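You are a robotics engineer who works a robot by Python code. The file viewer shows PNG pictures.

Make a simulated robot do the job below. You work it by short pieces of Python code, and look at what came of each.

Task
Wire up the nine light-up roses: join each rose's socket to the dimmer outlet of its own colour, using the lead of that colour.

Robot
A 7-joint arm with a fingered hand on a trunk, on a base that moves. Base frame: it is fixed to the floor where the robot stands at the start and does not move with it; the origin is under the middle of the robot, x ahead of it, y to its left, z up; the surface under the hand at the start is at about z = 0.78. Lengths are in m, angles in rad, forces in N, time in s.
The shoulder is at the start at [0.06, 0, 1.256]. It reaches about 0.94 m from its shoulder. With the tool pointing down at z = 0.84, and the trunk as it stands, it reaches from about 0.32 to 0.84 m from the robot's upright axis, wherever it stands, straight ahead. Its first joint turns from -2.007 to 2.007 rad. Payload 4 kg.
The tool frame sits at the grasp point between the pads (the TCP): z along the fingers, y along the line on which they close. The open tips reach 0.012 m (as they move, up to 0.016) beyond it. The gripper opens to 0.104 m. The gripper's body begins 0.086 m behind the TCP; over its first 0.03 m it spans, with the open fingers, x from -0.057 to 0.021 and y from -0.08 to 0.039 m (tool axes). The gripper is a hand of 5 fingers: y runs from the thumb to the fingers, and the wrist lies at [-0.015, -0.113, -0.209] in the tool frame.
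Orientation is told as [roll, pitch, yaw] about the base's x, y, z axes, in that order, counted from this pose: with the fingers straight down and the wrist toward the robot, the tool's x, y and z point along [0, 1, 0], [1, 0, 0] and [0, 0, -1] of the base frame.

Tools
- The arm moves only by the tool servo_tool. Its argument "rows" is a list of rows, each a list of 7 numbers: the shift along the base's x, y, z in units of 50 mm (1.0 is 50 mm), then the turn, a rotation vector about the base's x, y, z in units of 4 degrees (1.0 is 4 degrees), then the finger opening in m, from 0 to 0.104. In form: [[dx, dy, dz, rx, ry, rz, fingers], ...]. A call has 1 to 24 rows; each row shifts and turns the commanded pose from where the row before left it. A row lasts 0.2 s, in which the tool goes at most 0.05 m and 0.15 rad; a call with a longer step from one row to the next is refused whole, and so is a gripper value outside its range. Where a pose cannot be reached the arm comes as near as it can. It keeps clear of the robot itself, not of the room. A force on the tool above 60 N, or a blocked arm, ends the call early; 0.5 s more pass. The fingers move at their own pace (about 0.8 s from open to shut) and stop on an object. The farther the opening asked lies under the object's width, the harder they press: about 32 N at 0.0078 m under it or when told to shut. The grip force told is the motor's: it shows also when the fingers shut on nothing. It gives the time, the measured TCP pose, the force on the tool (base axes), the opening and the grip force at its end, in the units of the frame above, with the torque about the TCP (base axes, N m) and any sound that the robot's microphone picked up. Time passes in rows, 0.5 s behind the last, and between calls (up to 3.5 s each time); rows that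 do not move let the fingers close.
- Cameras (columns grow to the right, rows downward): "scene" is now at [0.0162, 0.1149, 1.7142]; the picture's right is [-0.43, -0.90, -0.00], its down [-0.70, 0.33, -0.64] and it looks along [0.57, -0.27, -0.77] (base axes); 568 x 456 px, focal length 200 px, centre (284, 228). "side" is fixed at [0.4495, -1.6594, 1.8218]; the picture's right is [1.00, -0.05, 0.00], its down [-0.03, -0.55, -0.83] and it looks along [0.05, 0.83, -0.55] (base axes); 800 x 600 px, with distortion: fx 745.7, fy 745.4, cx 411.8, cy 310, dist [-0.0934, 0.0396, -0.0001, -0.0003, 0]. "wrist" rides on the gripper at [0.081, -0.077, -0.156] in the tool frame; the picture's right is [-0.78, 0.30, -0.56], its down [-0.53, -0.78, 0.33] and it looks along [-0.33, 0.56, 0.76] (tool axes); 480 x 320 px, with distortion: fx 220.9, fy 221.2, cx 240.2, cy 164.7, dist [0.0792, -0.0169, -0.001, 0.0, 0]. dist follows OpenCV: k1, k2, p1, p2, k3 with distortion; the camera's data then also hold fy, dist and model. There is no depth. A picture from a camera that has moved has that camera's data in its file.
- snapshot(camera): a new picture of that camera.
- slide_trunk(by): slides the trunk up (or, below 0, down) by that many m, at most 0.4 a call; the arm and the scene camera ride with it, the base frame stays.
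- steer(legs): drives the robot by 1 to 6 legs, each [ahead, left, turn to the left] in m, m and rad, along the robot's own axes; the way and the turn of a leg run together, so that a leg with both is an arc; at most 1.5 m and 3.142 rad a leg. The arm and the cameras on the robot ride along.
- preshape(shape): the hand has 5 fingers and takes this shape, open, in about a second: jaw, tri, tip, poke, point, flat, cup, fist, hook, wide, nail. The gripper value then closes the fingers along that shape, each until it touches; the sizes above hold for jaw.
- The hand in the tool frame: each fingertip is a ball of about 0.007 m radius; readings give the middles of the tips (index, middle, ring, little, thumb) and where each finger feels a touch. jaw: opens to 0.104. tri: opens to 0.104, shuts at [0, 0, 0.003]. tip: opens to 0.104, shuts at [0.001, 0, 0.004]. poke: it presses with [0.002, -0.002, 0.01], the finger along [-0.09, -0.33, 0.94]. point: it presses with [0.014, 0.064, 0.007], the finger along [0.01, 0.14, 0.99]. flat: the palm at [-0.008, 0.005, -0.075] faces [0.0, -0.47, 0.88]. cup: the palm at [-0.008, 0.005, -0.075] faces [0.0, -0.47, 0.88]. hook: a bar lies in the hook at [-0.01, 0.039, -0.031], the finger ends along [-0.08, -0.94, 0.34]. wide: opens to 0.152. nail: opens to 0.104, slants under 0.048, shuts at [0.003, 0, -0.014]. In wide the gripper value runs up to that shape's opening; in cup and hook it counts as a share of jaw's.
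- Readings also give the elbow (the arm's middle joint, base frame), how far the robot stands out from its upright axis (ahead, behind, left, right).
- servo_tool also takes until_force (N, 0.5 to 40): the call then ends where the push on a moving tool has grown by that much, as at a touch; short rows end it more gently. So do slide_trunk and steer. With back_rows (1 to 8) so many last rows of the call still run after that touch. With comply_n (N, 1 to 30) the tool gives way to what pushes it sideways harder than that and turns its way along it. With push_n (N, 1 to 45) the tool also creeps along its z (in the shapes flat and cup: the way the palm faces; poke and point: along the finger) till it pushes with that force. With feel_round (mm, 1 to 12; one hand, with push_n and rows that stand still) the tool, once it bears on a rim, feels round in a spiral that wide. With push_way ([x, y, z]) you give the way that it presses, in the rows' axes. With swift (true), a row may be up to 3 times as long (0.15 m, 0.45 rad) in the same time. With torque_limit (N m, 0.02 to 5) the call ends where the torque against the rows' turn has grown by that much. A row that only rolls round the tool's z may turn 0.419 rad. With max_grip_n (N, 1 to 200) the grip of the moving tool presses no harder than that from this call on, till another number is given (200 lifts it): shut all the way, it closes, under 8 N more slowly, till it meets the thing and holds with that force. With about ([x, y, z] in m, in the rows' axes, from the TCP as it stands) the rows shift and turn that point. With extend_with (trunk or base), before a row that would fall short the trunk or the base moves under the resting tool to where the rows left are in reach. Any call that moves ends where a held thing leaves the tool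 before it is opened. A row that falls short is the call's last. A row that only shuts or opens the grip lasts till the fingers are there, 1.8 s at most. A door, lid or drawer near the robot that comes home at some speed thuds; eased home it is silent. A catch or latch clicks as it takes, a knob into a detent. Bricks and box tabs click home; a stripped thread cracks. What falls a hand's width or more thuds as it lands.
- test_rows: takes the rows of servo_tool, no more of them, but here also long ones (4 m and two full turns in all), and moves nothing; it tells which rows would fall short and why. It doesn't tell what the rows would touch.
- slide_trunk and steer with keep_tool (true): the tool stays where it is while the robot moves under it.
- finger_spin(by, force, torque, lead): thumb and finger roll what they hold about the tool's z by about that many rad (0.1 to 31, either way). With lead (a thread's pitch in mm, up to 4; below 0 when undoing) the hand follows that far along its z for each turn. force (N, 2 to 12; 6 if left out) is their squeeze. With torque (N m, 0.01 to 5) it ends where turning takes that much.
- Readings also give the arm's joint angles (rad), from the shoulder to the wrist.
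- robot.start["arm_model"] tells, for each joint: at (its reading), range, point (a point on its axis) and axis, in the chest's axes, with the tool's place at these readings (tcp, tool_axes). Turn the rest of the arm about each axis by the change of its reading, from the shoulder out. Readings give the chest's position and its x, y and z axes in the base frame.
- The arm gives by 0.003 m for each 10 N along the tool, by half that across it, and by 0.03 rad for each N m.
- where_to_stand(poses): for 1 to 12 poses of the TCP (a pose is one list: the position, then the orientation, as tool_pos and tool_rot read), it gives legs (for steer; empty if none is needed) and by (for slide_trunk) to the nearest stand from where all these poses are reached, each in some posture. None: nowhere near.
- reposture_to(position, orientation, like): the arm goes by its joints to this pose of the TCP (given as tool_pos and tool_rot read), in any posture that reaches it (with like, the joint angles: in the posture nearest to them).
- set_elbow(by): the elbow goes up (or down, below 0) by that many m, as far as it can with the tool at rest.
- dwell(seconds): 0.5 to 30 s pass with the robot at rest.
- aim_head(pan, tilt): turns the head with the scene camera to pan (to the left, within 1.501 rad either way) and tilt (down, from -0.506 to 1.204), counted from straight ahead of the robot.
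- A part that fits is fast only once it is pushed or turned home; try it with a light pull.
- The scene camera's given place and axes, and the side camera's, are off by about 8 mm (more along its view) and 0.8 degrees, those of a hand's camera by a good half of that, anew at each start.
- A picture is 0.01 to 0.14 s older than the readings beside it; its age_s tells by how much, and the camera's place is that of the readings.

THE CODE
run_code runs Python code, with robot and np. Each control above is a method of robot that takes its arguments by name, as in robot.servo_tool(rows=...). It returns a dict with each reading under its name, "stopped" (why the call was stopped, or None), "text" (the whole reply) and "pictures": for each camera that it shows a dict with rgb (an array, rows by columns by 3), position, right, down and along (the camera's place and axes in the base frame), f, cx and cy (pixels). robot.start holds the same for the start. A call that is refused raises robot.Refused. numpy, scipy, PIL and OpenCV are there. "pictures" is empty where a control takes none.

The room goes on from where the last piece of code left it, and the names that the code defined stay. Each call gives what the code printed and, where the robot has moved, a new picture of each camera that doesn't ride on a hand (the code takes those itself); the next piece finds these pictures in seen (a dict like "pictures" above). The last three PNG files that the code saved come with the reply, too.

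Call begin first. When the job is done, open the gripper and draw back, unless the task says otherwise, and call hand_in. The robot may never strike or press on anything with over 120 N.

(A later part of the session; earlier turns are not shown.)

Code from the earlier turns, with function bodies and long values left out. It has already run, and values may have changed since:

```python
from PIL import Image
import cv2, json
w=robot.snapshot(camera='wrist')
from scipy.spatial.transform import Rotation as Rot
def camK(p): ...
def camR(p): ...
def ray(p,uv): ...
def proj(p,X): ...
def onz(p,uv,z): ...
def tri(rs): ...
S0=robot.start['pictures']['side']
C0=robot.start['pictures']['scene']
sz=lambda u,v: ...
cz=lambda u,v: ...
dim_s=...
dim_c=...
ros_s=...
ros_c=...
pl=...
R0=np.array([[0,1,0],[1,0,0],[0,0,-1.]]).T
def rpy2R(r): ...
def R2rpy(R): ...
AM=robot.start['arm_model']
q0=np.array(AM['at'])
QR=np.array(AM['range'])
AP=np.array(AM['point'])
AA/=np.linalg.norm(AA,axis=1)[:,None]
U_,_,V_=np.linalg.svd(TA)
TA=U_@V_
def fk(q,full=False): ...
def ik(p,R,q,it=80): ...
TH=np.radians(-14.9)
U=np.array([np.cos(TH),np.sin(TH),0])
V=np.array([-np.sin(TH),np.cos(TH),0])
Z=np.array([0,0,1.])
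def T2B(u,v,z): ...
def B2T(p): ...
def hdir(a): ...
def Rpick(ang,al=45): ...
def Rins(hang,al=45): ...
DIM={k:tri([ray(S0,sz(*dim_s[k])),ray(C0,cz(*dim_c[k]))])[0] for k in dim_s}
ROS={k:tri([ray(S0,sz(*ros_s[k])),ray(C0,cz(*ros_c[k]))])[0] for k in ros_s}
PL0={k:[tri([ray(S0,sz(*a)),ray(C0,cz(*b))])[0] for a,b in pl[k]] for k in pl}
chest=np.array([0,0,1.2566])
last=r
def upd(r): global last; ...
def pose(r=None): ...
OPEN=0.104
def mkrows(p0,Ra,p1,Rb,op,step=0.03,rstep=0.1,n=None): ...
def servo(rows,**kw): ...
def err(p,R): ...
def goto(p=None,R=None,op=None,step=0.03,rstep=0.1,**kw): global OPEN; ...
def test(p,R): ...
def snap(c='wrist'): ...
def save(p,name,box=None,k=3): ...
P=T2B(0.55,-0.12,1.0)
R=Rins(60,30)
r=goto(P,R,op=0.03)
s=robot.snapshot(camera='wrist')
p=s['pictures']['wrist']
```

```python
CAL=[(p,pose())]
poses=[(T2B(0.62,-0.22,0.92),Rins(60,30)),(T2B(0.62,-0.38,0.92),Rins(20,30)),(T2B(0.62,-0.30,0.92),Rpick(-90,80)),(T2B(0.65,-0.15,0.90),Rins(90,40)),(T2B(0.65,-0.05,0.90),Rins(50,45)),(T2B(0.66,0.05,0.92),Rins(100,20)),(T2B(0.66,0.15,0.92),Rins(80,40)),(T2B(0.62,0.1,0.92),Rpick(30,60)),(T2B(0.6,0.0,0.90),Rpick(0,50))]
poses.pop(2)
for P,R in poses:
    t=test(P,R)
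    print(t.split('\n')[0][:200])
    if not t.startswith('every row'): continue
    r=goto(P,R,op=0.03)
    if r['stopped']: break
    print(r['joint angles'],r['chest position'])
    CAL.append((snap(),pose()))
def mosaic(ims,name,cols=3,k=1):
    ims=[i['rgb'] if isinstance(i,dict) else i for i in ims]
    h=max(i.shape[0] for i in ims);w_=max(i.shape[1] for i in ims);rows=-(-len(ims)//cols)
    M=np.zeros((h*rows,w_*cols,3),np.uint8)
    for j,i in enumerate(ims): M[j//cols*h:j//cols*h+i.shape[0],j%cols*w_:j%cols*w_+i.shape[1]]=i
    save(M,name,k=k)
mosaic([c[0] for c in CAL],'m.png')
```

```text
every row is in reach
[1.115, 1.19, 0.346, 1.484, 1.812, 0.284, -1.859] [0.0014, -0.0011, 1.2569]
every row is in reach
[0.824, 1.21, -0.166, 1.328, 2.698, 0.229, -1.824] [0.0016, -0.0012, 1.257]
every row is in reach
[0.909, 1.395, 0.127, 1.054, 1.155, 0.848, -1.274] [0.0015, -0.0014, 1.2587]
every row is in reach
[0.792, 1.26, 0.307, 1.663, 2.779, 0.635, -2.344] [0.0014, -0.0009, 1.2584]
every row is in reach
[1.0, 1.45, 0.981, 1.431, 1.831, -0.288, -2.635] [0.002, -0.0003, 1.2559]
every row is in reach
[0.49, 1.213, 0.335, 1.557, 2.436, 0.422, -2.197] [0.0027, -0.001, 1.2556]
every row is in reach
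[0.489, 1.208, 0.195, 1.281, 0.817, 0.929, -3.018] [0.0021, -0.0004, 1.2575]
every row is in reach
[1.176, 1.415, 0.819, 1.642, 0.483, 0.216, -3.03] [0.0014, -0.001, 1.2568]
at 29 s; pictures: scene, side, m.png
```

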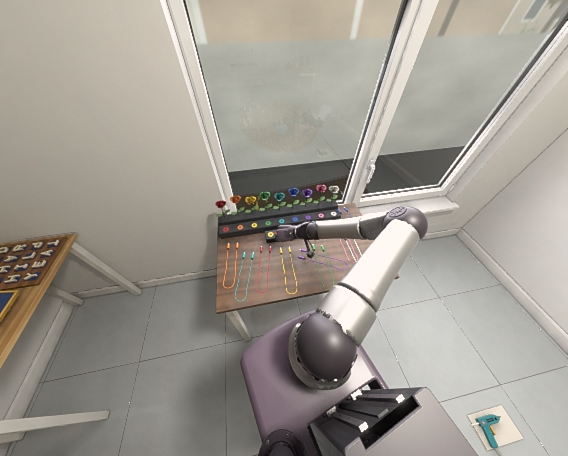

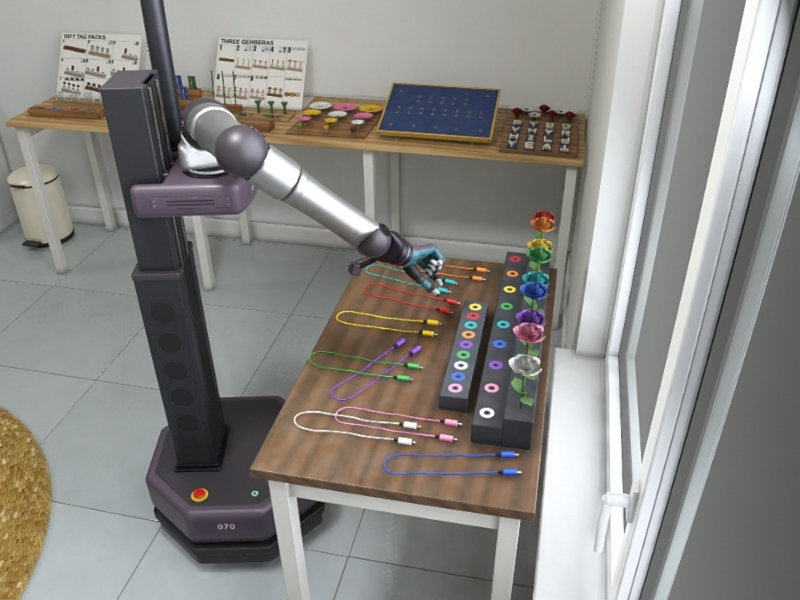

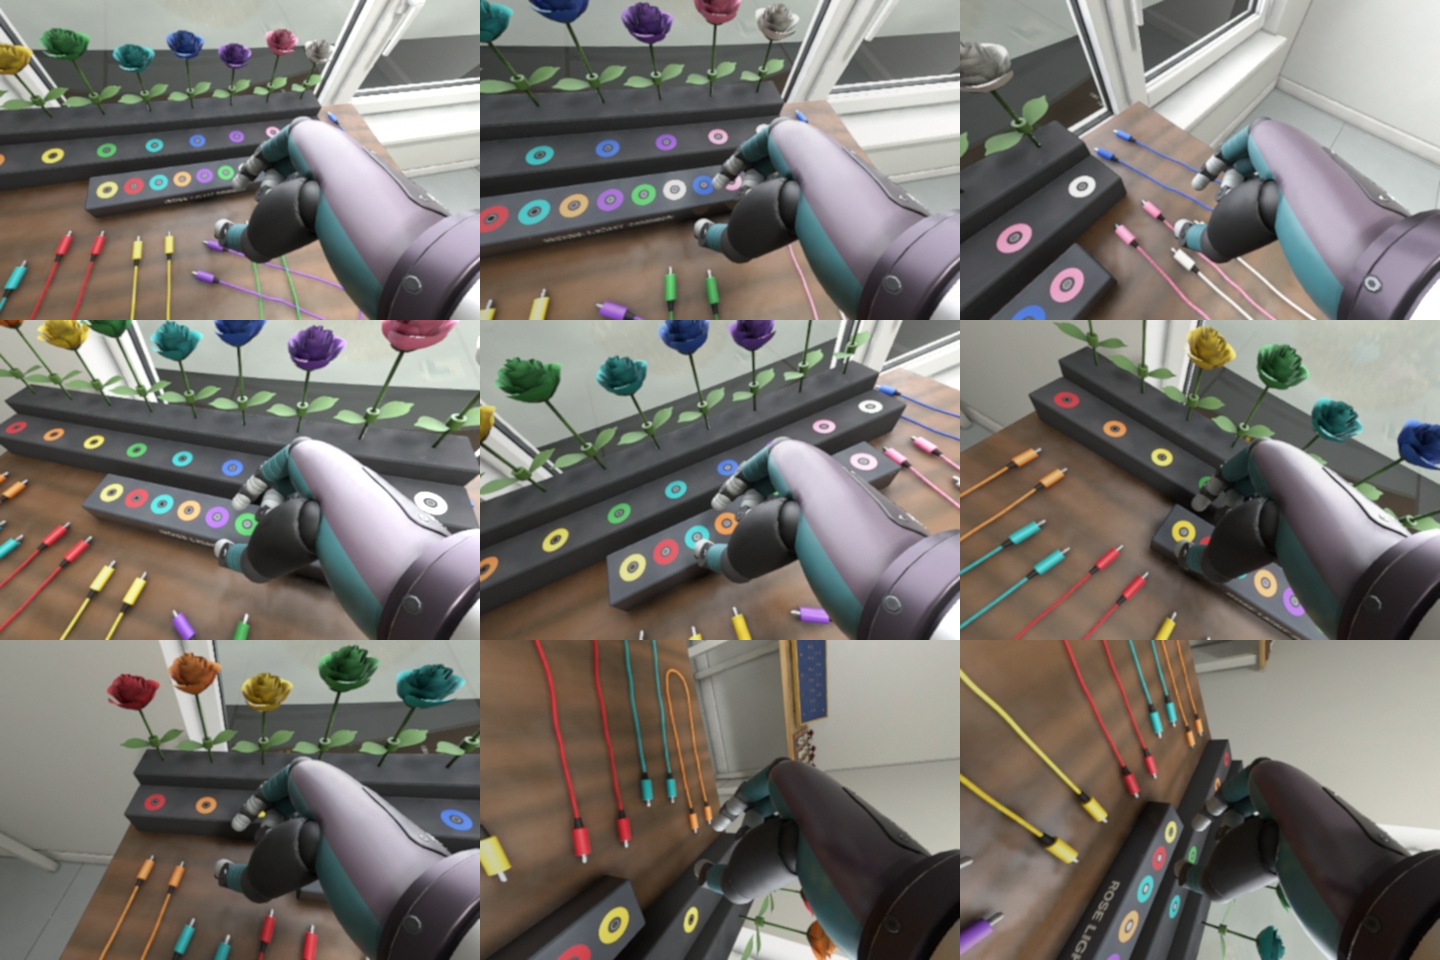

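```python
from scipy import ndimage as ndi
from scipy.optimize import least_squares
def rectify(p,c,half=0.03,res=0.0005,e1=None,e2=None,half2=None):
    # picture of the plane through c; rows run along -e1, columns along -e2
    e1=U if e1 is None else e1; e2=V if e2 is None else e2; half2=half2 or half
    a=np.arange(half,-half-1e-9,-res); b=np.arange(half2,-half2-1e-9,-res)
    X=c+a[:,None,None]*e1+b[None,:,None]*e2
    Xc=(X-p['position'])@camR(p); K,D=camK(p)
    zc=np.maximum(Xc[...,2],1e-3); x=Xc[...,0]/zc;y=Xc[...,1]/zc;r2=x*x+y*y
    f=1+D[0]*r2+D[1]*r2*r2
    xd=x*f+2*D[2]*x*y+D[3]*(r2+2*x*x); yd=y*f+D[2]*(r2+2*y*y)+2*D[3]*x*y
    mx=(K[0,0]*xd+K[0,2]).astype(np.float32);my=(K[1,1]*yd+K[1,2]).astype(np.float32)
    bad=(Xc[...,2]<0.01)|(r2>3.2); mx[bad]=-100
    return cv2.remap(np.ascontiguousarray(p['rgb']),mx,my,cv2.INTER_CUBIC),X,(mx,my)
HAND=np.zeros((320,480),np.uint8)
cv2.fillPoly(HAND,[np.array([(208,222),(228,178),(258,140),(298,112),(330,118),(380,155),(450,205),(479,205),(479,319),(345,319),(300,255),(255,266),(212,245)])],1)
def findring(p,c,wrist=True,half=0.028):
    im,X,(mx,my)=rectify(p,c,half)
    g=im.max(2).astype(float)
    lo=np.percentile(g,35); hi=np.percentile(g,90)
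    if hi-lo<35: return None
    best=None
    lab,n=ndi.label(g>(lo+hi)/2)
    for i in range(1,n+1):
        m=ndi.binary_fill_holes(lab==i); A=m.sum()
        if A<1200 or A>3600 or m[0].any() or m[-1].any() or m[:,0].any() or m[:,-1].any(): continue
        if mx[m].min()<2 or my[m].min()<2 or mx[m].max()>p['rgb'].shape[1]-3 or my[m].max()>p['rgb'].shape[0]-3: continue
        if wrist and HAND[my[m].astype(int),mx[m].astype(int)].any(): continue
        ii,jj=np.nonzero(m); rr=np.hypot(ii-ii.mean(),jj-jj.mean()); Rr=np.sqrt(A/np.pi)
        if rr.max()>1.17*Rr: continue
        cc=X[m].mean(0); d=np.linalg.norm(cc-c)
        if best is None or d<best[0]: best=(d,cc,Rr*0.0005)
    return best
names=[('d',k) for k in DIM]+[('r',k) for k in ROS]
G={('d',k):np.r_[DIM[k][:2]+[-0.006,0],0.82] for k in DIM}; G.update({('r',k):np.r_[ROS[k][:2]+[-0.006,0],0.83] for k in ROS})
obs=[]
for i,(p,ps) in enumerate(CAL):
    o=[]
    for n in names:
        b=findring(p,G[n])
        if b: obs.append((i,n,proj(p,b[1])[0])); o.append((n[0]+n[1],(1000*(b[1]-G[n]))[:2].round(1).tolist(),round(b[2]*1000,1)))
    print(i,o)
for p,(pp,RR) in CAL: print(RR.T@(p['position']-pp), Rot.from_matrix(RR.T@camR(p)).as_rotvec())
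```

```text
0 [('dyellow', [-0.2, -5.5], np.float64(15.5)), ('dred', [0.0, -4.7], np.float64(15.4)), ('dteal', [0.4, -3.5], np.float64(15.5)), ('dorange', [1.0, -2.5], np.float64(15.5)), ('dpurple', [1.4, -1.6], np.float64(15.7)), ('ryellow', [-2.5, -6.9], np.float64(15.7)), ('rgreen', [-1.6, -4.6], np.float64(15.8)), ('rteal', [-0.7, -3.0], np.float64(15.9)), ('rblue', [0.1, -1.9], np.float64(16.1)), ('rpurple', [1.0, -0.4], np.float64(16.2))]
1 [('dteal', [-0.3, -3.8], np.float64(15.2)), ('dorange', [0.3, -2.7], np.float64(15.2)), ('dpurple', [0.6, -1.6], np.float64(15.3)), ('dgreen', [1.1, -0.7], np.float64(15.1)), ('dwhite', [1.4, -0.3], np.float64(15.5)), ('rteal', [-1.5, -3.3], np.float64(15.5)), ('rblue', [-0.7, -2.0], np.float64(15.7)), ('rpurple', [0.3, -0.3], np.float64(15.7)), ('rpink', [1.2, 0.6], np.float64(15.6))]
2 [('dpink', [2.6, -1.1], np.float64(15.2)), ('rpink', [1.4, -1.7], np.float64(15.3)), ('rwhite', [1.8, -0.3], np.float64(15.4))]
3 [('dyellow', [-0.0, -0.7], np.float64(15.7)), ('dred', [0.3, -0.6], np.float64(15.6)), ('dteal', [0.4, 0.1], np.float64(15.6)), ('dorange', [0.7, 0.6], np.float64(15.5)), ('rred', [-2.3, -3.3], np.float64(16.8)), ('rorange', [-1.1, -1.9], np.float64(16.3)), ('ryellow', [-0.7, -1.0], np.float64(16.1)), ('rgreen', [-0.1, 0.0], np.float64(16.0)), ('rteal', [0.4, 0.5], np.float64(15.9)), ('rblue', [0.9, 0.7], np.float64(15.9))]
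4 [('dyellow', [0.1, -7.0], np.float64(15.4)), ('dred', [0.3, -6.5], np.float64(15.3)), ('dpink', [2.0, -2.9], np.float64(15.4)), ('ryellow', [-1.2, -8.2], np.float64(15.6)), ('rgreen', [-0.6, -6.5], np.float64(15.6)), ('rteal', [-0.0, -5.4], np.float64(15.7)), ('rpink', [1.5, -3.5], np.float64(15.8)), ('rwhite', [1.6, -2.8], np.float64(16.0))]
5 [('rred', [-7.5, -9.9], np.float64(15.8)), ('rorange', [-6.0, -7.4], np.float64(15.7)), ('ryellow', [-5.3, -5.5], np.float64(15.6))]
6 [('rred', [-3.2, -10.8], np.float64(16.1)), ('rorange', [-2.0, -8.9], np.float64(15.9)), ('rblue', [-0.4, -4.9], np.float64(15.7))]
7 []
8 [('dred', [-13.7, -7.3], np.float64(15.1)), ('dteal', [-13.1, -5.0], np.float64(15.0)), ('dorange', [-12.2, -2.9], np.float64(14.9))]
[ 0.0805 -0.0764 -0.1567] [-0.6712  0.6725  2.5052]
[ 0.0793 -0.0767 -0.1561] [-0.6725  0.6702  2.5059]
[ 0.0808 -0.0772 -0.1565] [-0.6745  0.6719  2.5083]
[ 0.0817 -0.0764 -0.1575] [-0.6748  0.6732  2.5041]
[ 0.0801 -0.0763 -0.1563] [-0.6723  0.6734  2.5068]
[ 0.0787 -0.0766 -0.1567] [-0.6724  0.6728  2.505 ]
[ 0.0821 -0.0755 -0.1556] [-0.6768  0.6743  2.5064]
[ 0.0803 -0.0792 -0.1555] [-0.6706  0.6723  2.5053]
[ 0.0812 -0.0775 -0.1558] [-0.676   0.6733  2.506 ]
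at 29 s; pictures: none, as the robot has not moved
```

```python
order_d=list(DIM); order_r=list(ROS)
CT=np.mean([RR.T@(p['position']-pp) for p,(pp,RR) in CAL],0); CRT=Rot.from_matrix([RR.T@camR(p) for p,(pp,RR) in CAL]).mean().as_matrix()
def withpose(p,pos,R):
    q=dict(p); q['position']=pos; q['right'],q['down'],q['along']=R.T; return q
def sockets(x):
    th=x[0]; u=np.array([np.cos(th),np.sin(th),0]); v=np.array([-np.sin(th),np.cos(th),0])
    g={}
    for i,k in enumerate(order_d): g[('d',k)]=u*x[1]+v*(x[2]-i*x[3])+Z*x[4]
    for i,k in enumerate(order_r): g[('r',k)]=u*x[5]+v*(x[6]-i*x[7])+Z*x[8]
    return g
def run(mode,per=True):
    def cam(i,x):
        p,(pp,RR)=CAL[i]
        if mode=='cam': pos,R=p['position'],camR(p)
        else: pos,R=pp+RR@CT,RR@CRT
        pos=pos+R@x[9:12]; R=R@Rot.from_rotvec(x[12:15]).as_matrix()
        if per:
            e=x[15+6*i:21+6*i]; pos=pos+e[:3]; R=Rot.from_rotvec(e[3:]).as_matrix()@R
        return withpose(p,pos,R)
    def f(x):
        g=sockets(x); cs=[cam(i,x) for i in range(len(CAL))]
        res=[(proj(cs[i],g[n])[0]-uv)/0.2 for i,n,uv in obs]
        return np.r_[np.ravel(res),x[9:12]/0.005,x[12:15]/0.01,(x[15:].reshape(-1,6)/np.array([.0005]*3+[.002]*3)).ravel()]
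    x=np.r_[TH,0.692,0.06,0.041,0.82,0.769,0.31,0.082,0.83,np.zeros(6+6*len(CAL)*per)]
    s=least_squares(f,x,x_scale=0.001,loss='soft_l1')
    print(mode,per,'cost',s.cost,'px rms',np.sqrt(np.mean((s.fun[:2*len(obs)]*0.2)**2)),s.x[:15])
    print(' sd',np.sqrt(np.diag(np.linalg.inv(s.jac.T@s.jac)))[:15])
    if per: print((s.x[15:].reshape(-1,6)*1000).round(1))
    return s.x
run('cam',False);run('tool',False);xc=run('cam');xt=run('tool')
```

```text
cam False cost 89.6508021769632 px rms 0.41383130923359024 [-0.258   0.6877  0.0499  0.0399  0.8214  0.7634  0.2928  0.0798  0.8314  0.0034  0.0028 -0.0002 -0.0017  0.0034  0.0009]
 sd [0.0006 0.0003 0.0005 0.     0.0003 0.0002 0.0006 0.     0.0003 0.0003 0.0005 0.0003 0.0013 0.0006 0.0007]
tool False cost 74.51294297518913 px rms 0.34877719151184544 [-0.2549  0.6872  0.0483  0.0399  0.8218  0.763   0.2914  0.0799  0.8315  0.0042  0.0029 -0.0005 -0.0006 -0.     -0.    ]
 sd [0.0006 0.0002 0.0004 0.     0.0003 0.0002 0.0005 0.0001 0.0003 0.0003 0.0006 0.0002 0.0017 0.0007 0.0006]
cam True cost 7.515075892632233 px rms 0.049887629188580286 [-0.2567  0.6885  0.0495  0.0399  0.8209  0.7645  0.2924  0.0799  0.8306  0.0042  0.0029  0.0002 -0.0012  0.0006  0.0021]
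 sd [0.002  0.0009 0.0014 0.0001 0.0012 0.001  0.0017 0.0002 0.0012 0.0006 0.0009 0.0011 0.0028 0.0017 0.0018]
[[ 0.  -0.1  0.1 -0.3 -0.6 -0.5]
 [-0.1  0.2  0.7  0.9 -0.9 -0.3]
 [ 0.  -0.1  0.1 -0.7 -0.7  0.6]
 [-0.1 -0.1 -0.6 -0.9  2.1 -1. ]
 [ 0.3  0.1  0.2 -0.7 -1.1  1.3]
 [-0.  -0.  -0.1 -0.1  0.5 -0.8]
 [-0.  -0.1 -0.5 -0.5  1.4  0.8]
 [ 0.  -0.  -0.   0.  -0.   0. ]
 [-0.   0.1  0.1  0.3 -0.2  0.3]]
tool True cost 6.9560817237611685 px rms 0.0502299484419442 [-0.2546  0.688   0.0486  0.04    0.821   0.764   0.2916  0.0799  0.8307  0.0044  0.0022 -0.0002 -0.0027 -0.001   0.0003]
 sd [0.002  0.0009 0.0014 0.0001 0.0012 0.0011 0.0018 0.0002 0.0012 0.0006 0.0009 0.0011 0.0028 0.0016 0.0018]
[[-0.  -0.1  0.3 -0.6 -1.3  0.4]
 [-0.6  0.1  0.1  0.4  1.2  0.3]
 [ 0.1  0.1  0.1  0.3 -1.   0.3]
 [ 0.1  0.1 -0.  -1.3  0.1 -0.6]
 [ 0.3  0.  -0.1 -0.2 -0.6  0.4]
 [-0.2 -0.5 -0.1 -1.4  1.2 -1.3]
 [ 0.2  0.1 -0.2  0.6 -0.2  0.4]
 [-0.   0.   0.  -0.  -0.   0. ]
 [-0.1  0.2 -0.   0.8  0.3  0.4]]
at 29 s; pictures: none, as the robot has not moved
```

```python
xm=(xc[:15]+xt[:15])/2
G=sockets(xm); TH=xm[0]; U=np.array([np.cos(TH),np.sin(TH),0]); V=np.array([-np.sin(TH),np.cos(TH),0])
CT2=CT+CRT@xm[9:12]; CRT2=CRT@Rot.from_rotvec(xm[12:15]).as_matrix()
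def fixw(p,ps=None):
    pp,RR=ps or pose()
    pos=(p['position']+pp+RR@CT)/2; R=Rot.from_matrix([camR(p),RR@CRT]).mean().as_matrix()
    return withpose(p,pos+R@xm[9:12],R@Rot.from_rotvec(xm[12:15]).as_matrix())
def refine(p,wrist=True,sp=0.0005,sr=0.0015,px=0.12,verbose=False,skip=()):
    o=[]
    for n in names:
        if n in skip: continue
        b=findring(p,G[n],wrist)
        if b and abs(b[2]-0.0153)<0.0015: o.append((G[n],proj(p,b[1])[0]))
    if not o: return p,0
    X=np.array([a for a,b in o]);uv=np.array([b for a,b in o])
    cam=lambda x:withpose(p,p['position']+x[:3],Rot.from_rotvec(x[3:]).as_matrix()@camR(p))
    s=least_squares(lambda x:np.r_[((proj(cam(x),X)-uv)/px).ravel(),x[:3]/sp,x[3:]/sr],np.zeros(6),x_scale=0.001,loss='soft_l1')
    if verbose: print(len(o),'rings',(s.x*1000).round(1),'rms px',np.sqrt(np.mean((s.fun[:-6]*px)**2)).round(3))
    return cam(s.x),len(o)
def pnp(p,X,uv,sp,sr,px):
    cam=lambda x:withpose(p,p['position']+x[:3],Rot.from_rotvec(x[3:]).as_matrix()@camR(p))
    s=least_squares(lambda x:np.r_[((proj(cam(x),X)-uv)/px).ravel(),x[:3]/sp,x[3:]/sr],np.zeros(6),x_scale=0.001)
    print(s.x,np.sqrt(np.mean((s.fun[:-6]*px)**2))); return cam(s.x)
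X=np.array([G[n] for n in names])
S1=pnp(S0,X,np.array([sz(*(dim_s if a=='d' else ros_s)[k]) for a,k in names]),0.01,0.014,0.3)
C1=pnp(C0,X,np.array([cz(*(dim_c if a=='d' else ros_c)[k]) for a,k in names]),0.01,0.014,0.2)
S1,n=refine(S1,False,0.005,0.005,0.15,True)
def fixs(p): return withpose(p,S1['position'],camR(S1))
for k in pl:
    for a,b in pl[k]: print(k,B2T(tri([ray(S1,sz(*a)),ray(C1,cz(*b))])[0]))
WC=[refine(fixw(p,ps),verbose=True)[0] for p,ps in CAL]
c=T2B(0.58,0.02,0.787)
mosaic([rectify(WC[i],c,0.05,0.0003)[0] for i in (0,3,8)]+[rectify(WC[i],T2B(0.615,0.09,0.787),0.05,0.0003)[0] for i in (0,5,7)],'m.png',k=1.4)
im,_,_=rectify(S1,T2B(0.62,-0.1,0.787),0.33,0.0007,half2=0.5); save(im,'top.png',k=1)
```

```text
[-0.0011  0.0076 -0.0008  0.0036  0.0058  0.0016] 0.07253940476162653
[ 0.0118 -0.0088 -0.0117 -0.0042  0.0007 -0.005 ] 0.04989426156318818
18 rings [-1.7 -0.7  1.  -0.4 -1.  -0.5] rms px 0.046
orange [0.6748 0.2887 0.7882]
orange [0.6699 0.24   0.7887]
teal [0.5999 0.2088 0.7883]
teal [0.5884 0.1631 0.787 ]
red [0.6211 0.1125 0.7883]
red [0.6111 0.0644 0.7904]
yellow [0.5897 0.0096 0.7879]
yellow [ 0.588  -0.0388  0.7882]
purple [ 0.5294 -0.0896  0.7885]
purple [ 0.5707 -0.1128  0.789 ]
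green [ 0.5783 -0.1713  0.7869]
green [ 0.5652 -0.2184  0.7873]
pink [ 0.6933 -0.3422  0.7877]
pink [ 0.6911 -0.3906  0.7889]
white [ 0.6119 -0.3664  0.7879]
white [ 0.6115 -0.4162  0.7889]
blue [ 0.8157 -0.4138  0.787 ]
blue [ 0.8247 -0.4596  0.7878]
10 rings [ 0.  -0.2  0.2 -0.3 -0.8 -0. ] rms px 0.044
9 rings [-0.5  0.2  0.4  0.4  0.1 -0.2] rms px 0.036
3 rings [ 0.1  0.   0.2 -0.2 -0.7  0.4] rms px 0.016
10 rings [ 0.   0.  -0.4 -1.   1.  -0.9] rms px 0.046
8 rings [ 0.4  0.1  0.1 -0.4 -0.6  0.8] rms px 0.056
3 rings [-0.2 -0.4 -0.1 -0.4  0.7 -1. ] rms px 0.031
3 rings [ 0.1  0.1 -0.4 -0.2  0.5  0.6] rms px 0.037
2 rings [ 0.6 -0.2  0.2 -0.6 -0.5  0.6] rms px 0.068
5 rings [-0.3  0.2  0.1  0.3 -0.3  0.5] rms px 0.041
at 29 s; pictures: m.png, top.png
```

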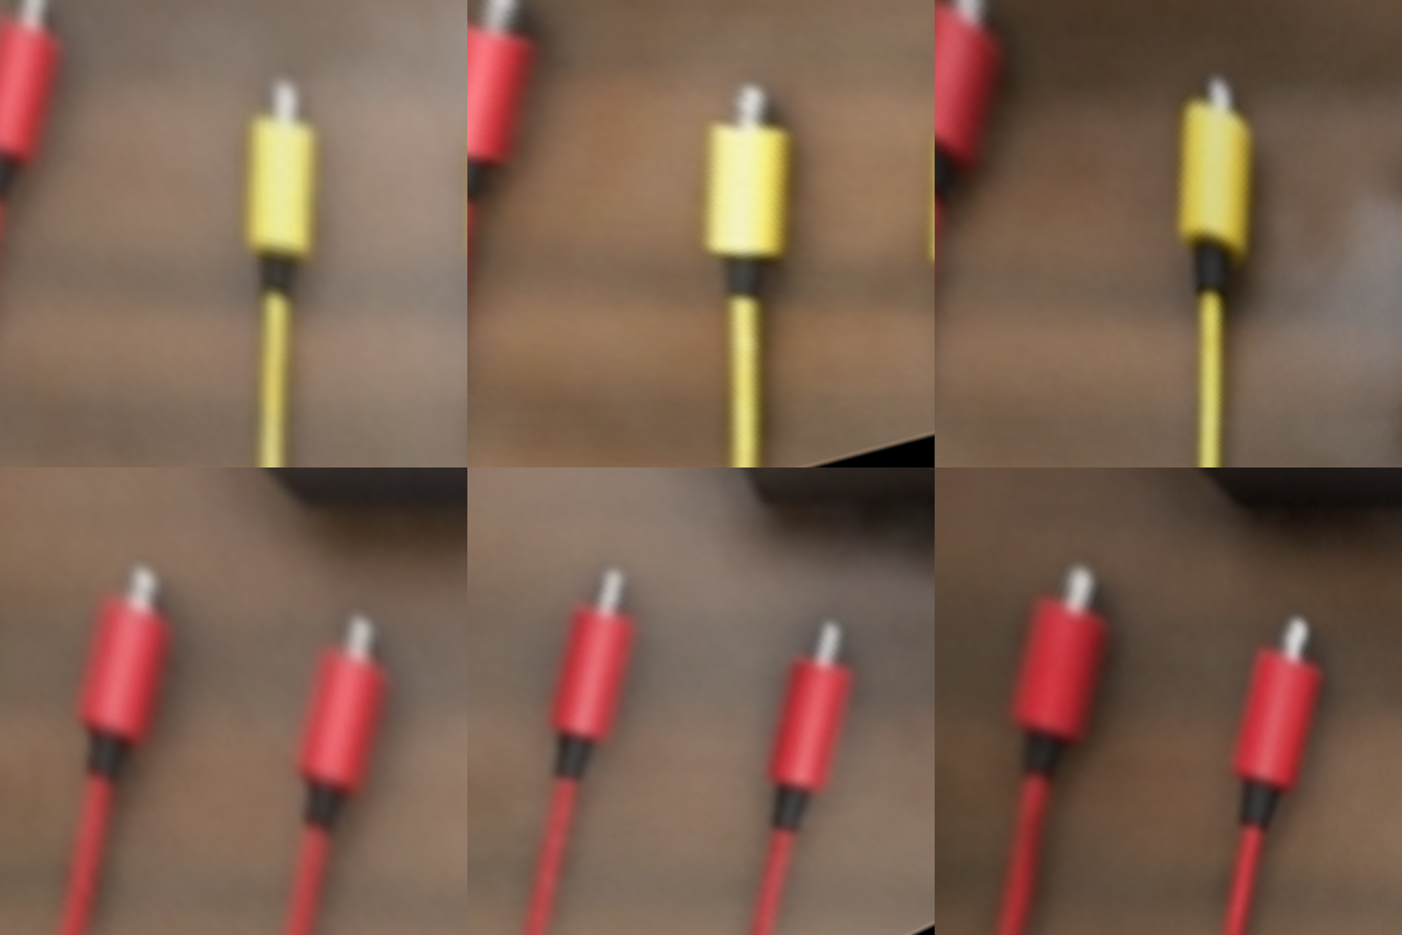

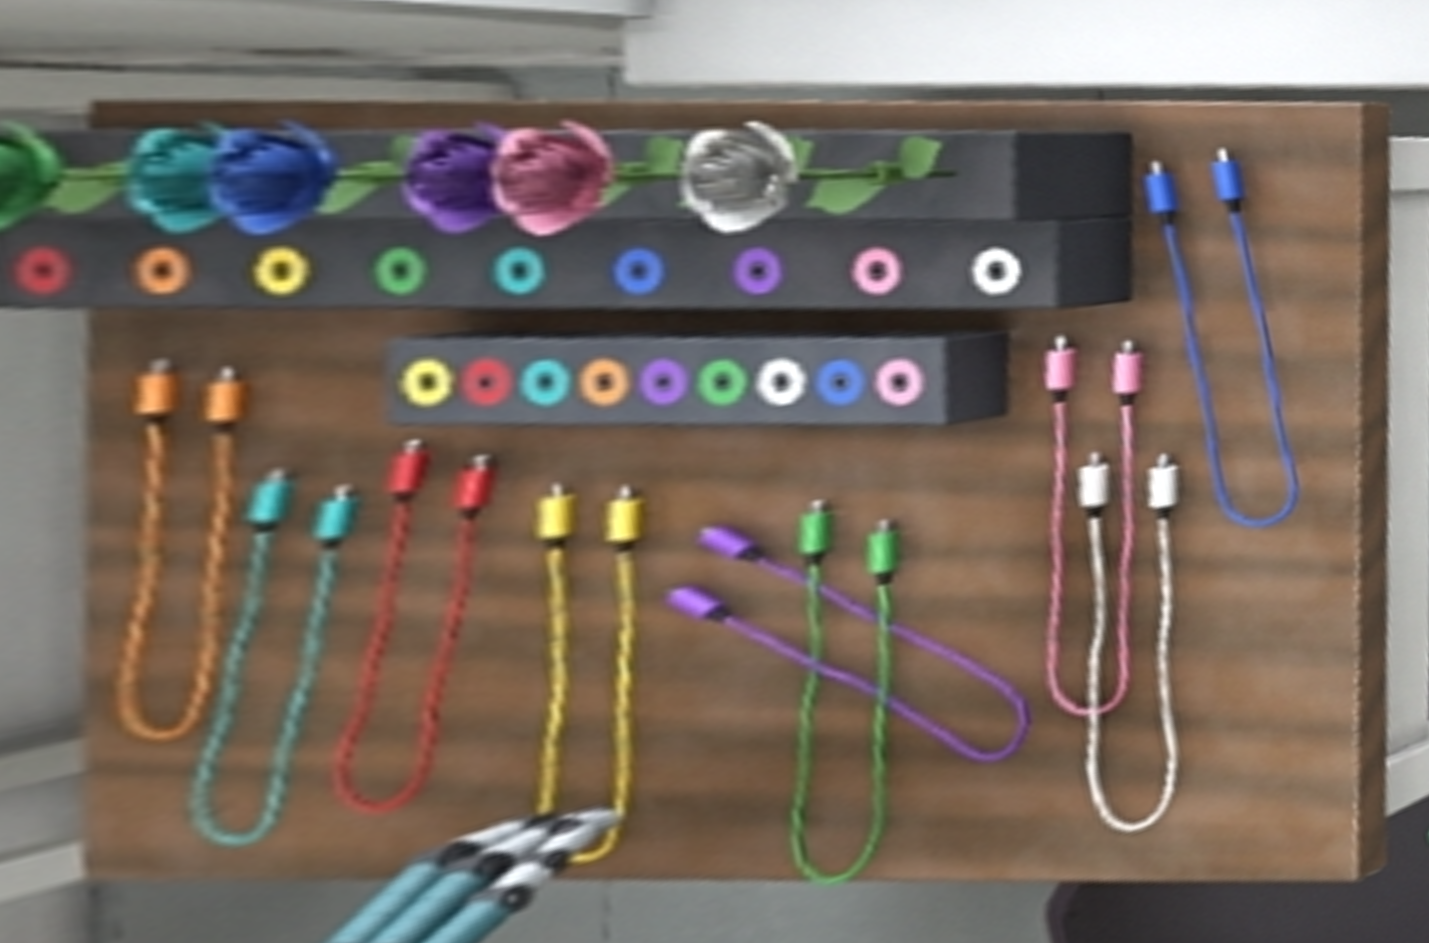

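```python
from scipy.spatial import ConvexHull
PR=0.006; PH=0.014; ZT=0.7805
def basis(a):
    e=np.cross(a,[0,0,1.]) if abs(a[2])<0.9 else np.cross(a,[1.,0,0]); e/=np.linalg.norm(e); return e,np.cross(a,e)
def cylpts(c,a,s0,s1,r0,r1=None,n=24):
    e,f=basis(a); t=np.arange(n)*2*np.pi/n; ring=np.outer(np.cos(t),e)+np.outer(np.sin(t),f); r1=r0 if r1 is None else r1
    return np.vstack([c+a*s0+ring*r0,c+a*s1+ring*r1])
def sdist(pts2,xy):
    E=ConvexHull(pts2).equations; return (xy@E[:,:2].T+E[:,2]).max(1)
def fitplug(cams,pf,x0,prior,sig=0.9,masks=None,rad=None,iters=3,pad=5):
    # pf(x) -> centre, axis(towards the pin). prior: sd for each of x round x0
    x=np.array(x0,float); x0=x.copy(); prior=np.array(prior,float)
    for it in range(iters):
        c,a=pf(x); data=[]
        for j,p in enumerate(cams):
            P2=proj(p,cylpts(c,a,-PH,PH,PR)); H,W_=p['rgb'].shape[:2]
            lo=np.maximum(P2.min(0)-12,0).astype(int); hi=np.minimum(P2.max(0)+12,[W_-1,H-1]).astype(int)
            xx,yy=np.meshgrid(np.arange(lo[0],hi[0]+1),np.arange(lo[1],hi[1]+1)); xy=np.c_[xx.ravel(),yy.ravel()].astype(float)
            I=p['rgb'][yy.ravel(),xx.ravel()].astype(float); sd=sdist(P2,xy)
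            ok=np.ones(len(xy),bool)
            if masks is not None and masks[j] is not None: ok&=~masks[j][yy.ravel(),xx.ravel()].astype(bool)
            ok&=(sdist(proj(p,cylpts(c,a,-PH-0.03,-PH,0.0035)),xy)>1.0)
            ok&=(sdist(proj(p,cylpts(c,a,PH,PH+0.009,0.0025)),xy)>1.0)|(sd<-1.5)
            inn=ok&(sd<max(-1.5,sd.min()*0.5)); out=ok&(sd>2)&(sd<7)
            fg=np.median(I[inn],0); bg=np.median(I[out],0)
            ch=fg-fg.mean()
            if np.linalg.norm(ch)>25:   # coloured plug: go by chroma
                cb=bg-bg.mean(); d=ch-cb; d/=np.linalg.norm(d); s=(I-I.mean(1,keepdims=True))@d
            else: s=I.min(1)
            l,h=np.median(s[out]),np.percentile(s[inn],35)
            t=np.clip((s-l)/(h-l),0,1); use=ok&(sd<pad)
            data.append((p,xy[use],t[use]))
        def f(x):
            c,a=pf(x); R_=[]
            for p,xy,t in data:
                sd=sdist(proj(p,cylpts(c,a,-PH,PH,rad or PR)),xy); R_.append((1/(1+np.exp(np.clip(sd*1.7/sig,-30,30)))-t)/0.25)
            return np.r_[np.concatenate(R_),(x-x0)/prior]
        s=least_squares(f,x,x_scale=prior,loss='soft_l1',diff_step=None); x=s.x
    return x,np.sqrt(np.mean(s.fun**2))*0.25
def tableplug(cams,u,v,ang,**kw):
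    x,e=fitplug(cams,lambda x:(T2B(x[0],x[1],ZT+PR),hdir(x[2])),[u,v,ang],[0.01,0.01,20],**kw); return x,e
def overlay(p,c,a,half=40,k=8,pts=(),draw=True):
    m=proj(p,c)[0]; x0,y0=int(m[0])-half,int(m[1])-half
    M=np.array([[k,0,-x0*k],[0,k,-y0*k]],float)
    im=cv2.warpAffine(np.ascontiguousarray(p['rgb']),M,(2*half*k,2*half*k),flags=cv2.INTER_CUBIC)
    tf=lambda X:((proj(p,X)-[x0,y0])*k)
    if draw:
        for s0,s1,r0,r1 in [(-PH,PH,PR,PR),(PH,PH+0.009,0.002,0.002),(-PH-0.008,-PH,0.0025,0.0035)]:
            h=cv2.convexHull(tf(cylpts(c,a,s0,s1,r0,r1)).astype(np.int32)); cv2.polylines(im,[h],True,(0,255,255),1,cv2.LINE_AA)
    for X in pts: cv2.drawMarker(im,tuple(int(t) for t in tf(X)[0]),(255,0,0),cv2.MARKER_CROSS,12,1)
    return im
for i in (0,3,8): print(tableplug([WC[i]],0.5897,0.0096,0))
for rad in (0.0055,0.006,0.0065,0.007):
    print(rad,fitplug([WC[i] for i in (0,3,8)],lambda x:(T2B(x[0],x[1],x[3]),hdir(x[2])),[0.5897,0.0096,0,0.787],[0.01,0.01,20,0.005],rad=rad))
x,e=tableplug([WC[i] for i in (0,3,8)],0.5897,0.0096,0)
AL=45
def pickpose(x,back=0.003,h=0.0075):
    R=Rpick(x[2],AL); return T2B(x[0],x[1],ZT+h)-hdir(x[2])*back-R[:,2]*0.0035,R
P,R=pickpose(x); print(test(P+Z*0.035,R)); print(test(P,R))
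r=goto(P+Z*0.035,R,op=0.03); print(r['joint angles'],r['wrist_force'])
p=fixw(snap()); x1,e=tableplug([p],*x); print(x1,e)
mosaic([overlay(p,T2B(x1[0],x1[1],ZT+PR),hdir(x1[2]),60,5),overlay(fixs(snap('side')),P+Z*0.05,U,60,5,draw=False)],'m.png',2)
```

```text
(array([ 0.5896,  0.0102, -0.5437]), np.float64(0.16220945928893735))
(array([ 0.5891,  0.0105, -2.0061]), np.float64(0.24240700767906398))
(array([ 0.5913,  0.0103, -3.6741]), np.float64(0.16744400937657802))
0.0055 (array([ 0.5888,  0.0086, -2.8098,  0.7901]), np.float64(0.24661179554990162))
0.006 (array([ 0.589 ,  0.009 , -2.5609,  0.7893]), np.float64(0.19676983398176237))
0.0065 (array([ 0.5891,  0.0094, -2.6108,  0.7884]), np.float64(0.150161585132658))
0.007 (array([ 0.5893,  0.0099, -2.3128,  0.7874]), np.float64(0.12788899892133324))
every row is in reach
fingertips at the last pose, as now bent (base frame): [[0.576, -0.118, 0.824], [0.54, -0.132, 0.866], [0.544, -0.137, 0.883], [0.547, -0.139, 0.896], [0.562, -0.159, 0.824]]
every row is in reach
fingertips at the last pose, as now bent (base frame): [[0.576, -0.118, 0.789], [0.54, -0.132, 0.831], [0.544, -0.137, 0.848], [0.547, -0.139, 0.861], [0.562, -0.159, 0.789]]
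pose error [0.0032 0.0065]
[1.326, 1.782, 0.934, 1.635, 0.113, 0.017, -3.03] [-0.2, 0.0, 1.0]
[ 0.5928  0.011  -3.7499] 0.2281129190425833
at 30 s; pictures: scene, side, m.png
```

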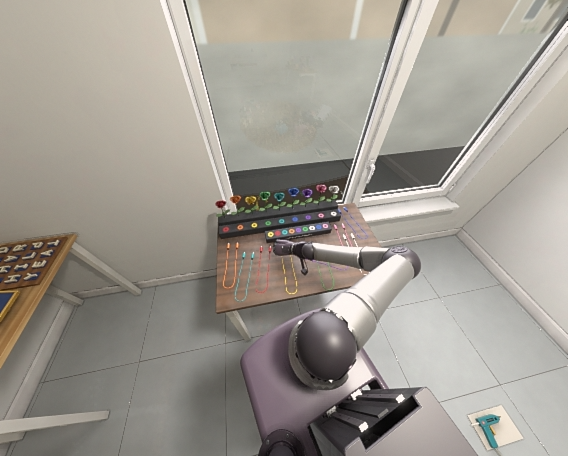

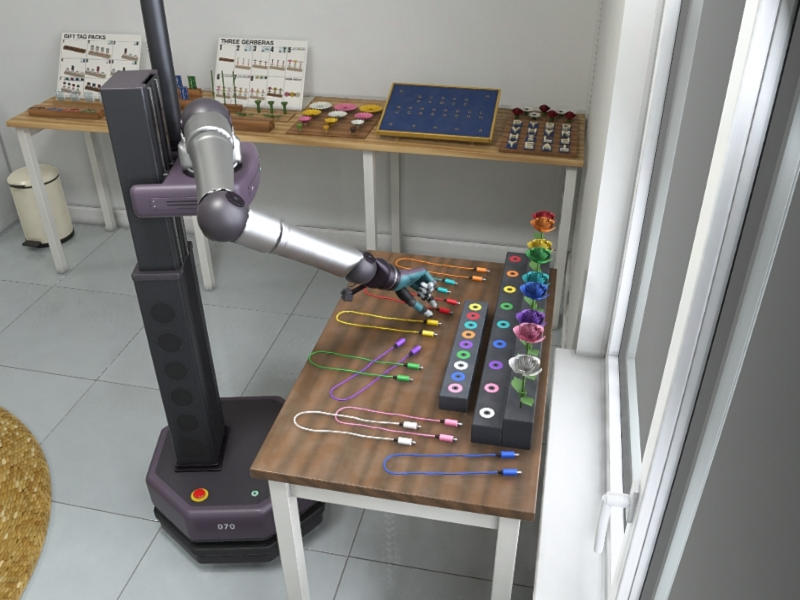

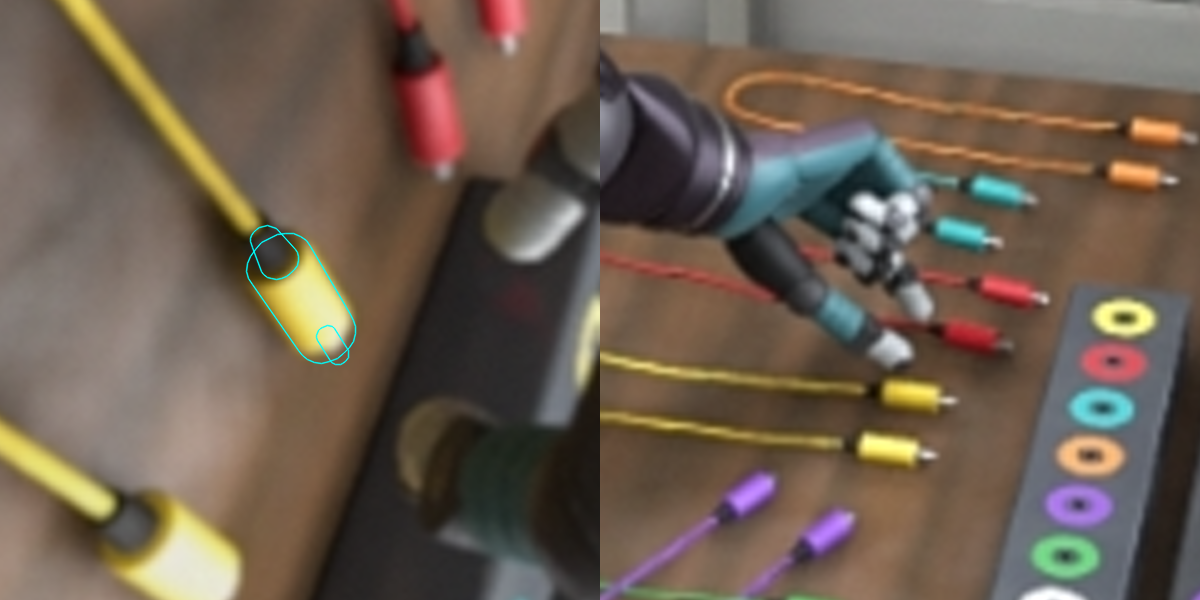

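```python
PR=0.007; ZT=0.780
for rad in (0.0068,0.007,0.0073,0.0076):
    print(rad,fitplug([WC[i] for i in (0,3,8)]+[p],lambda x:(T2B(x[0],x[1],x[3]),hdir(x[2])),[0.5897,0.0096,0,0.787],[0.01,0.01,20,0.005],rad=rad))
print(tableplug([p],*x))
x,e=tableplug([WC[i] for i in (0,3,8)]+[p],*x); print(x,e)
P,R=pickpose(x,back=0.002,h=0.007)
r=goto(P+Z*0.012,R,op=0.026); print(B2T(pose()[0]),B2T(P),r['wrist_force'],r['fingertips'])
r=servo([[0,0,-0.02,0,0,0,OPEN]]*16,until_force=2.0); print(r['text'])
pp,RR=pose(); print([B2T(pp+RR@np.array(t)) for t in r['fingertips']])
p=fixw(snap())
mosaic([overlay(p,T2B(x[0],x[1],ZT+PR),hdir(x[2]),50,6,pts=[pp+RR@np.array(r['fingertips'][i]) for i in (0,4)]),overlay(fixs(snap('side')),P,U,30,10,draw=False)],'m.png',2)
```

```text
0.0068 (array([ 0.5891,  0.0093, -2.2784,  0.7888]), np.float64(0.16482695538629327))
0.007 (array([ 0.5891,  0.0096, -2.0736,  0.7885]), np.float64(0.16385420688376934))
0.0073 (array([ 0.5893,  0.0098, -1.8718,  0.788 ]), np.float64(0.16703440735332273))
0.0076 (array([ 0.5894,  0.0102, -1.5662,  0.7874]), np.float64(0.18132605478180075))
(array([ 0.5933,  0.0109, -1.4354]), np.float64(0.21565831499784668))
[ 0.5896  0.0103 -2.2663] 0.1599804628000072
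[0.5835 0.0092 0.7995] [0.5851 0.0105 0.7895] [0.3, 0.3, 0.9] [[0.0004, 0.0213, 0.0038], [-0.0094, -0.0044, -0.0469], [-0.0251, -0.0072, -0.0558], [-0.036, -0.0077, -0.0621], [0.0001, -0.0211, 0.0029]]
STOPPED: stopped in row 12: the force on the tool changed by as much as was asked; the commanded pose now lies on the row's line, as far along as the tool got
time: 33.7
tool_pos: [0.5681, -0.1375, 0.791]
tool_rot: [-0.788, -0.005, 1.279]
wrist_force: [-0.1, 0.6, 0.3]
torque: [-0.01, 0.01, 0.0]
opening: 0.0251
finger_force: 0.1
shape: tip
fingertips: [[-0.0002, 0.0199, 0.0045], [-0.0094, -0.0044, -0.0469], [-0.0251, -0.0072, -0.0558], [-0.036, -0.0077, -0.0621], [0.0001, -0.0211, 0.0029]]
touch: [-, -, -, -, [0.0033, -0.0239, 0.0122]]
joint angles: [1.333, 1.894, 0.951, 1.527, -0.354, 0.094, -2.672]
elbow: [0.1362, -0.3217, 1.1484]
joints allow a turn about the tool's z of: [0.0, -3.316]
trunk travel left (down, up): [-0.838, 0.152]
robot x, y, heading: [0.001, 0.0002, -0.003]
stands out: [0.589, 0.276, 0.276, 0.392]
chest position: [0.0007, -0.0016, 1.2568]
chest axes: [[1.0, 0.0, -0.001], [0.0, 1.0, 0.0007], [0.001, -0.0007, 1.0]]
head pan, tilt: [-0.447, 0.88]
stopped in row 12: the force on the tool changed by as much as was asked; the commanded pose now lies on the row's line, as far along as the tool got
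[array([0.5885, 0.0304, 0.7881]), array([0.5576, 0.007 , 0.8307]), array([0.5623, 0.0039, 0.8481]), array([0.5655, 0.0033, 0.8603]), array([ 0.5856, -0.0105,  0.7888])]
at 34 s; pictures: scene, side, m.png
```

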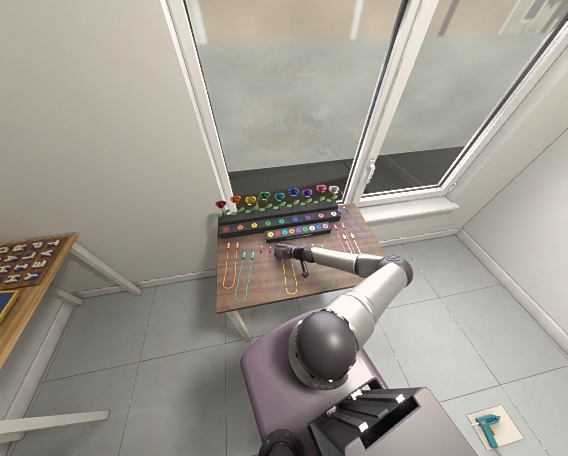

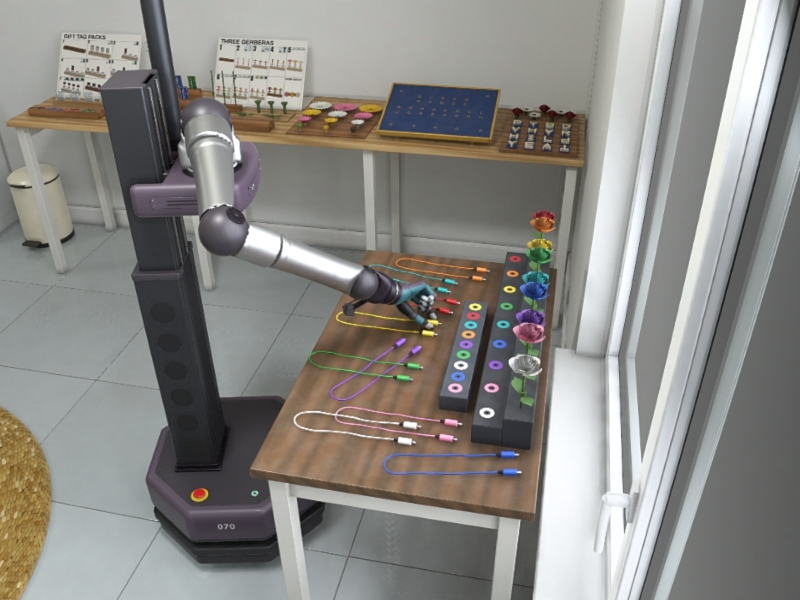

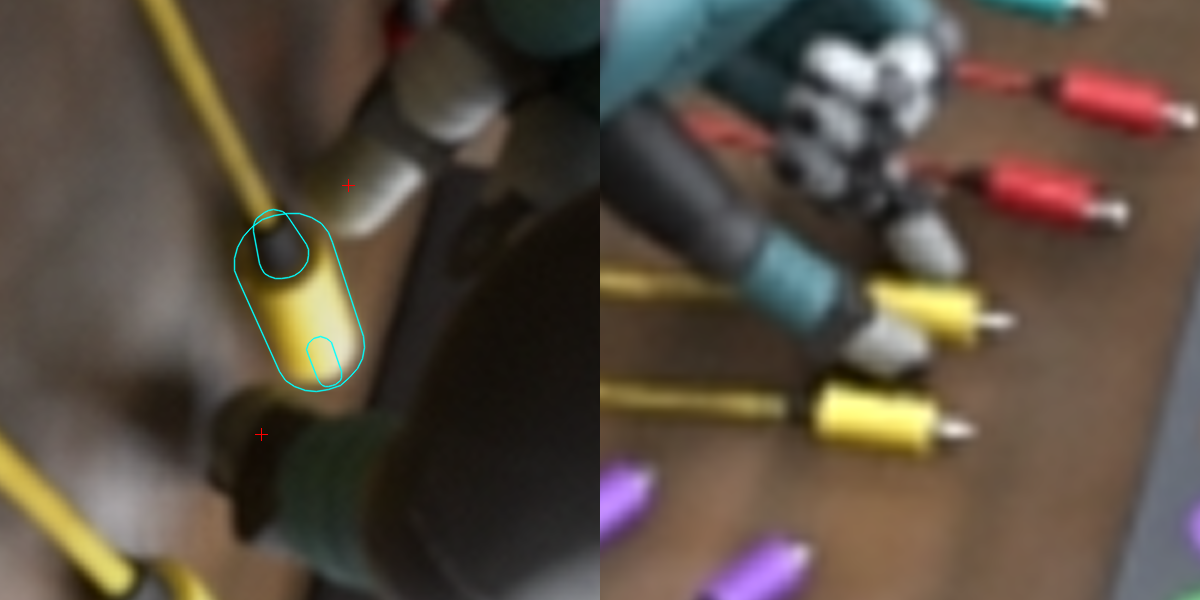

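```python
OPEN=0.0
r=servo([[0,0,0,0,0,0,0.0]]*2,max_grip_n=20); print(r['text'])
p1=fixw(snap()); ps1=pose()
r=servo([[0,0,0.1,0,0,0,0.0]]*8); print(r['text'])
p2=fixw(snap()); ps2=pose()
def toolcam(p): return withpose(p,CT2,CRT2)
def handpf(x):
    a=np.radians(x[3]); b=np.radians(x[4])
    return np.array(x[:3]),np.array([-np.sin(a)*np.cos(b),np.sin(b),np.cos(a)*np.cos(b)])
c0=ps1[1].T@(T2B(x[0],x[1],ZT+PR)-ps1[0]); print(c0)
a0=ps1[1].T@hdir(x[2])
mosaic([overlay(toolcam(p1),c0,a0,40,7),overlay(toolcam(p2),c0,a0,40,7),overlay(toolcam(p2),c0,a0,40,7,draw=False),overlay(fixs(snap('side')),ps2[0]+ps2[1]@c0,ps2[1]@a0,20,14)],'m.png',2)
```

```text
time: 34.8
tool_pos: [0.5681, -0.1376, 0.7915]
tool_rot: [-0.788, -0.005, 1.279]
wrist_force: [1.0, 0.1, 1.4]
mean force: [0.36, 0.07, 1.47]
torque: [0.02, 0.02, 0.01]
opening: 0.0045
finger_force: 15.0
shape: tip
fingertips: [[0.0009, 0.0093, 0.0038], [-0.0095, -0.0045, -0.0489], [-0.0248, -0.0074, -0.0579], [-0.0359, -0.0091, -0.0646], [-0.0007, -0.0121, 0.0034]]
touch: [[0.0017, 0.0049, 0.005], -, -, -, [0.0011, -0.0072, 0.0038]]
joint angles: [1.333, 1.892, 0.951, 1.527, -0.354, 0.094, -2.672]
elbow: [0.1362, -0.3217, 1.1484]
joints allow a turn about the tool's z of: [0.0, -3.316]
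trunk travel left (down, up): [-0.838, 0.152]
robot x, y, heading: [0.001, 0.0002, -0.003]
stands out: [0.586, 0.276, 0.276, 0.392]
chest position: [0.0007, -0.0015, 1.2568]
chest axes: [[1.0, 0.0001, -0.001], [-0.0001, 1.0, 0.0006], [0.001, -0.0006, 1.0]]
head pan, tilt: [-0.447, 0.88]
time: 36.9
tool_pos: [0.5685, -0.1386, 0.8305]
tool_rot: [-0.788, -0.005, 1.279]
wrist_force: [0.5, 0.1, 0.7]
torque: [0.01, -0.01, -0.02]
opening: 0.005
finger_force: 8.9
shape: tip
fingertips: [[0.0009, 0.0093, 0.0038], [-0.0084, -0.0018, -0.0591], [-0.0245, -0.0046, -0.0666], [-0.0368, -0.0043, -0.0696], [-0.0007, -0.0121, 0.0034]]
touch: [[0.0017, 0.0056, 0.0045], -, -, -, [0.0018, -0.0079, 0.0039]]
joint angles: [1.328, 1.78, 0.948, 1.62, -0.325, 0.065, -2.608]
elbow: [0.142, -0.332, 1.1846]
joints allow a turn about the tool's z of: [0.175, -3.491]
trunk travel left (down, up): [-0.838, 0.152]
robot x, y, heading: [0.001, 0.0002, -0.003]
stands out: [0.586, 0.276, 0.276, 0.399]
chest position: [0.0007, -0.0016, 1.2568]
chest axes: [[1.0, 0.0, -0.0011], [0.0, 1.0, 0.0008], [0.0011, -0.0008, 1.0]]
head pan, tilt: [-0.447, 0.88]
[-0.0004 -0.      0.0068]
at 37 s; pictures: scene, side, m.png
```

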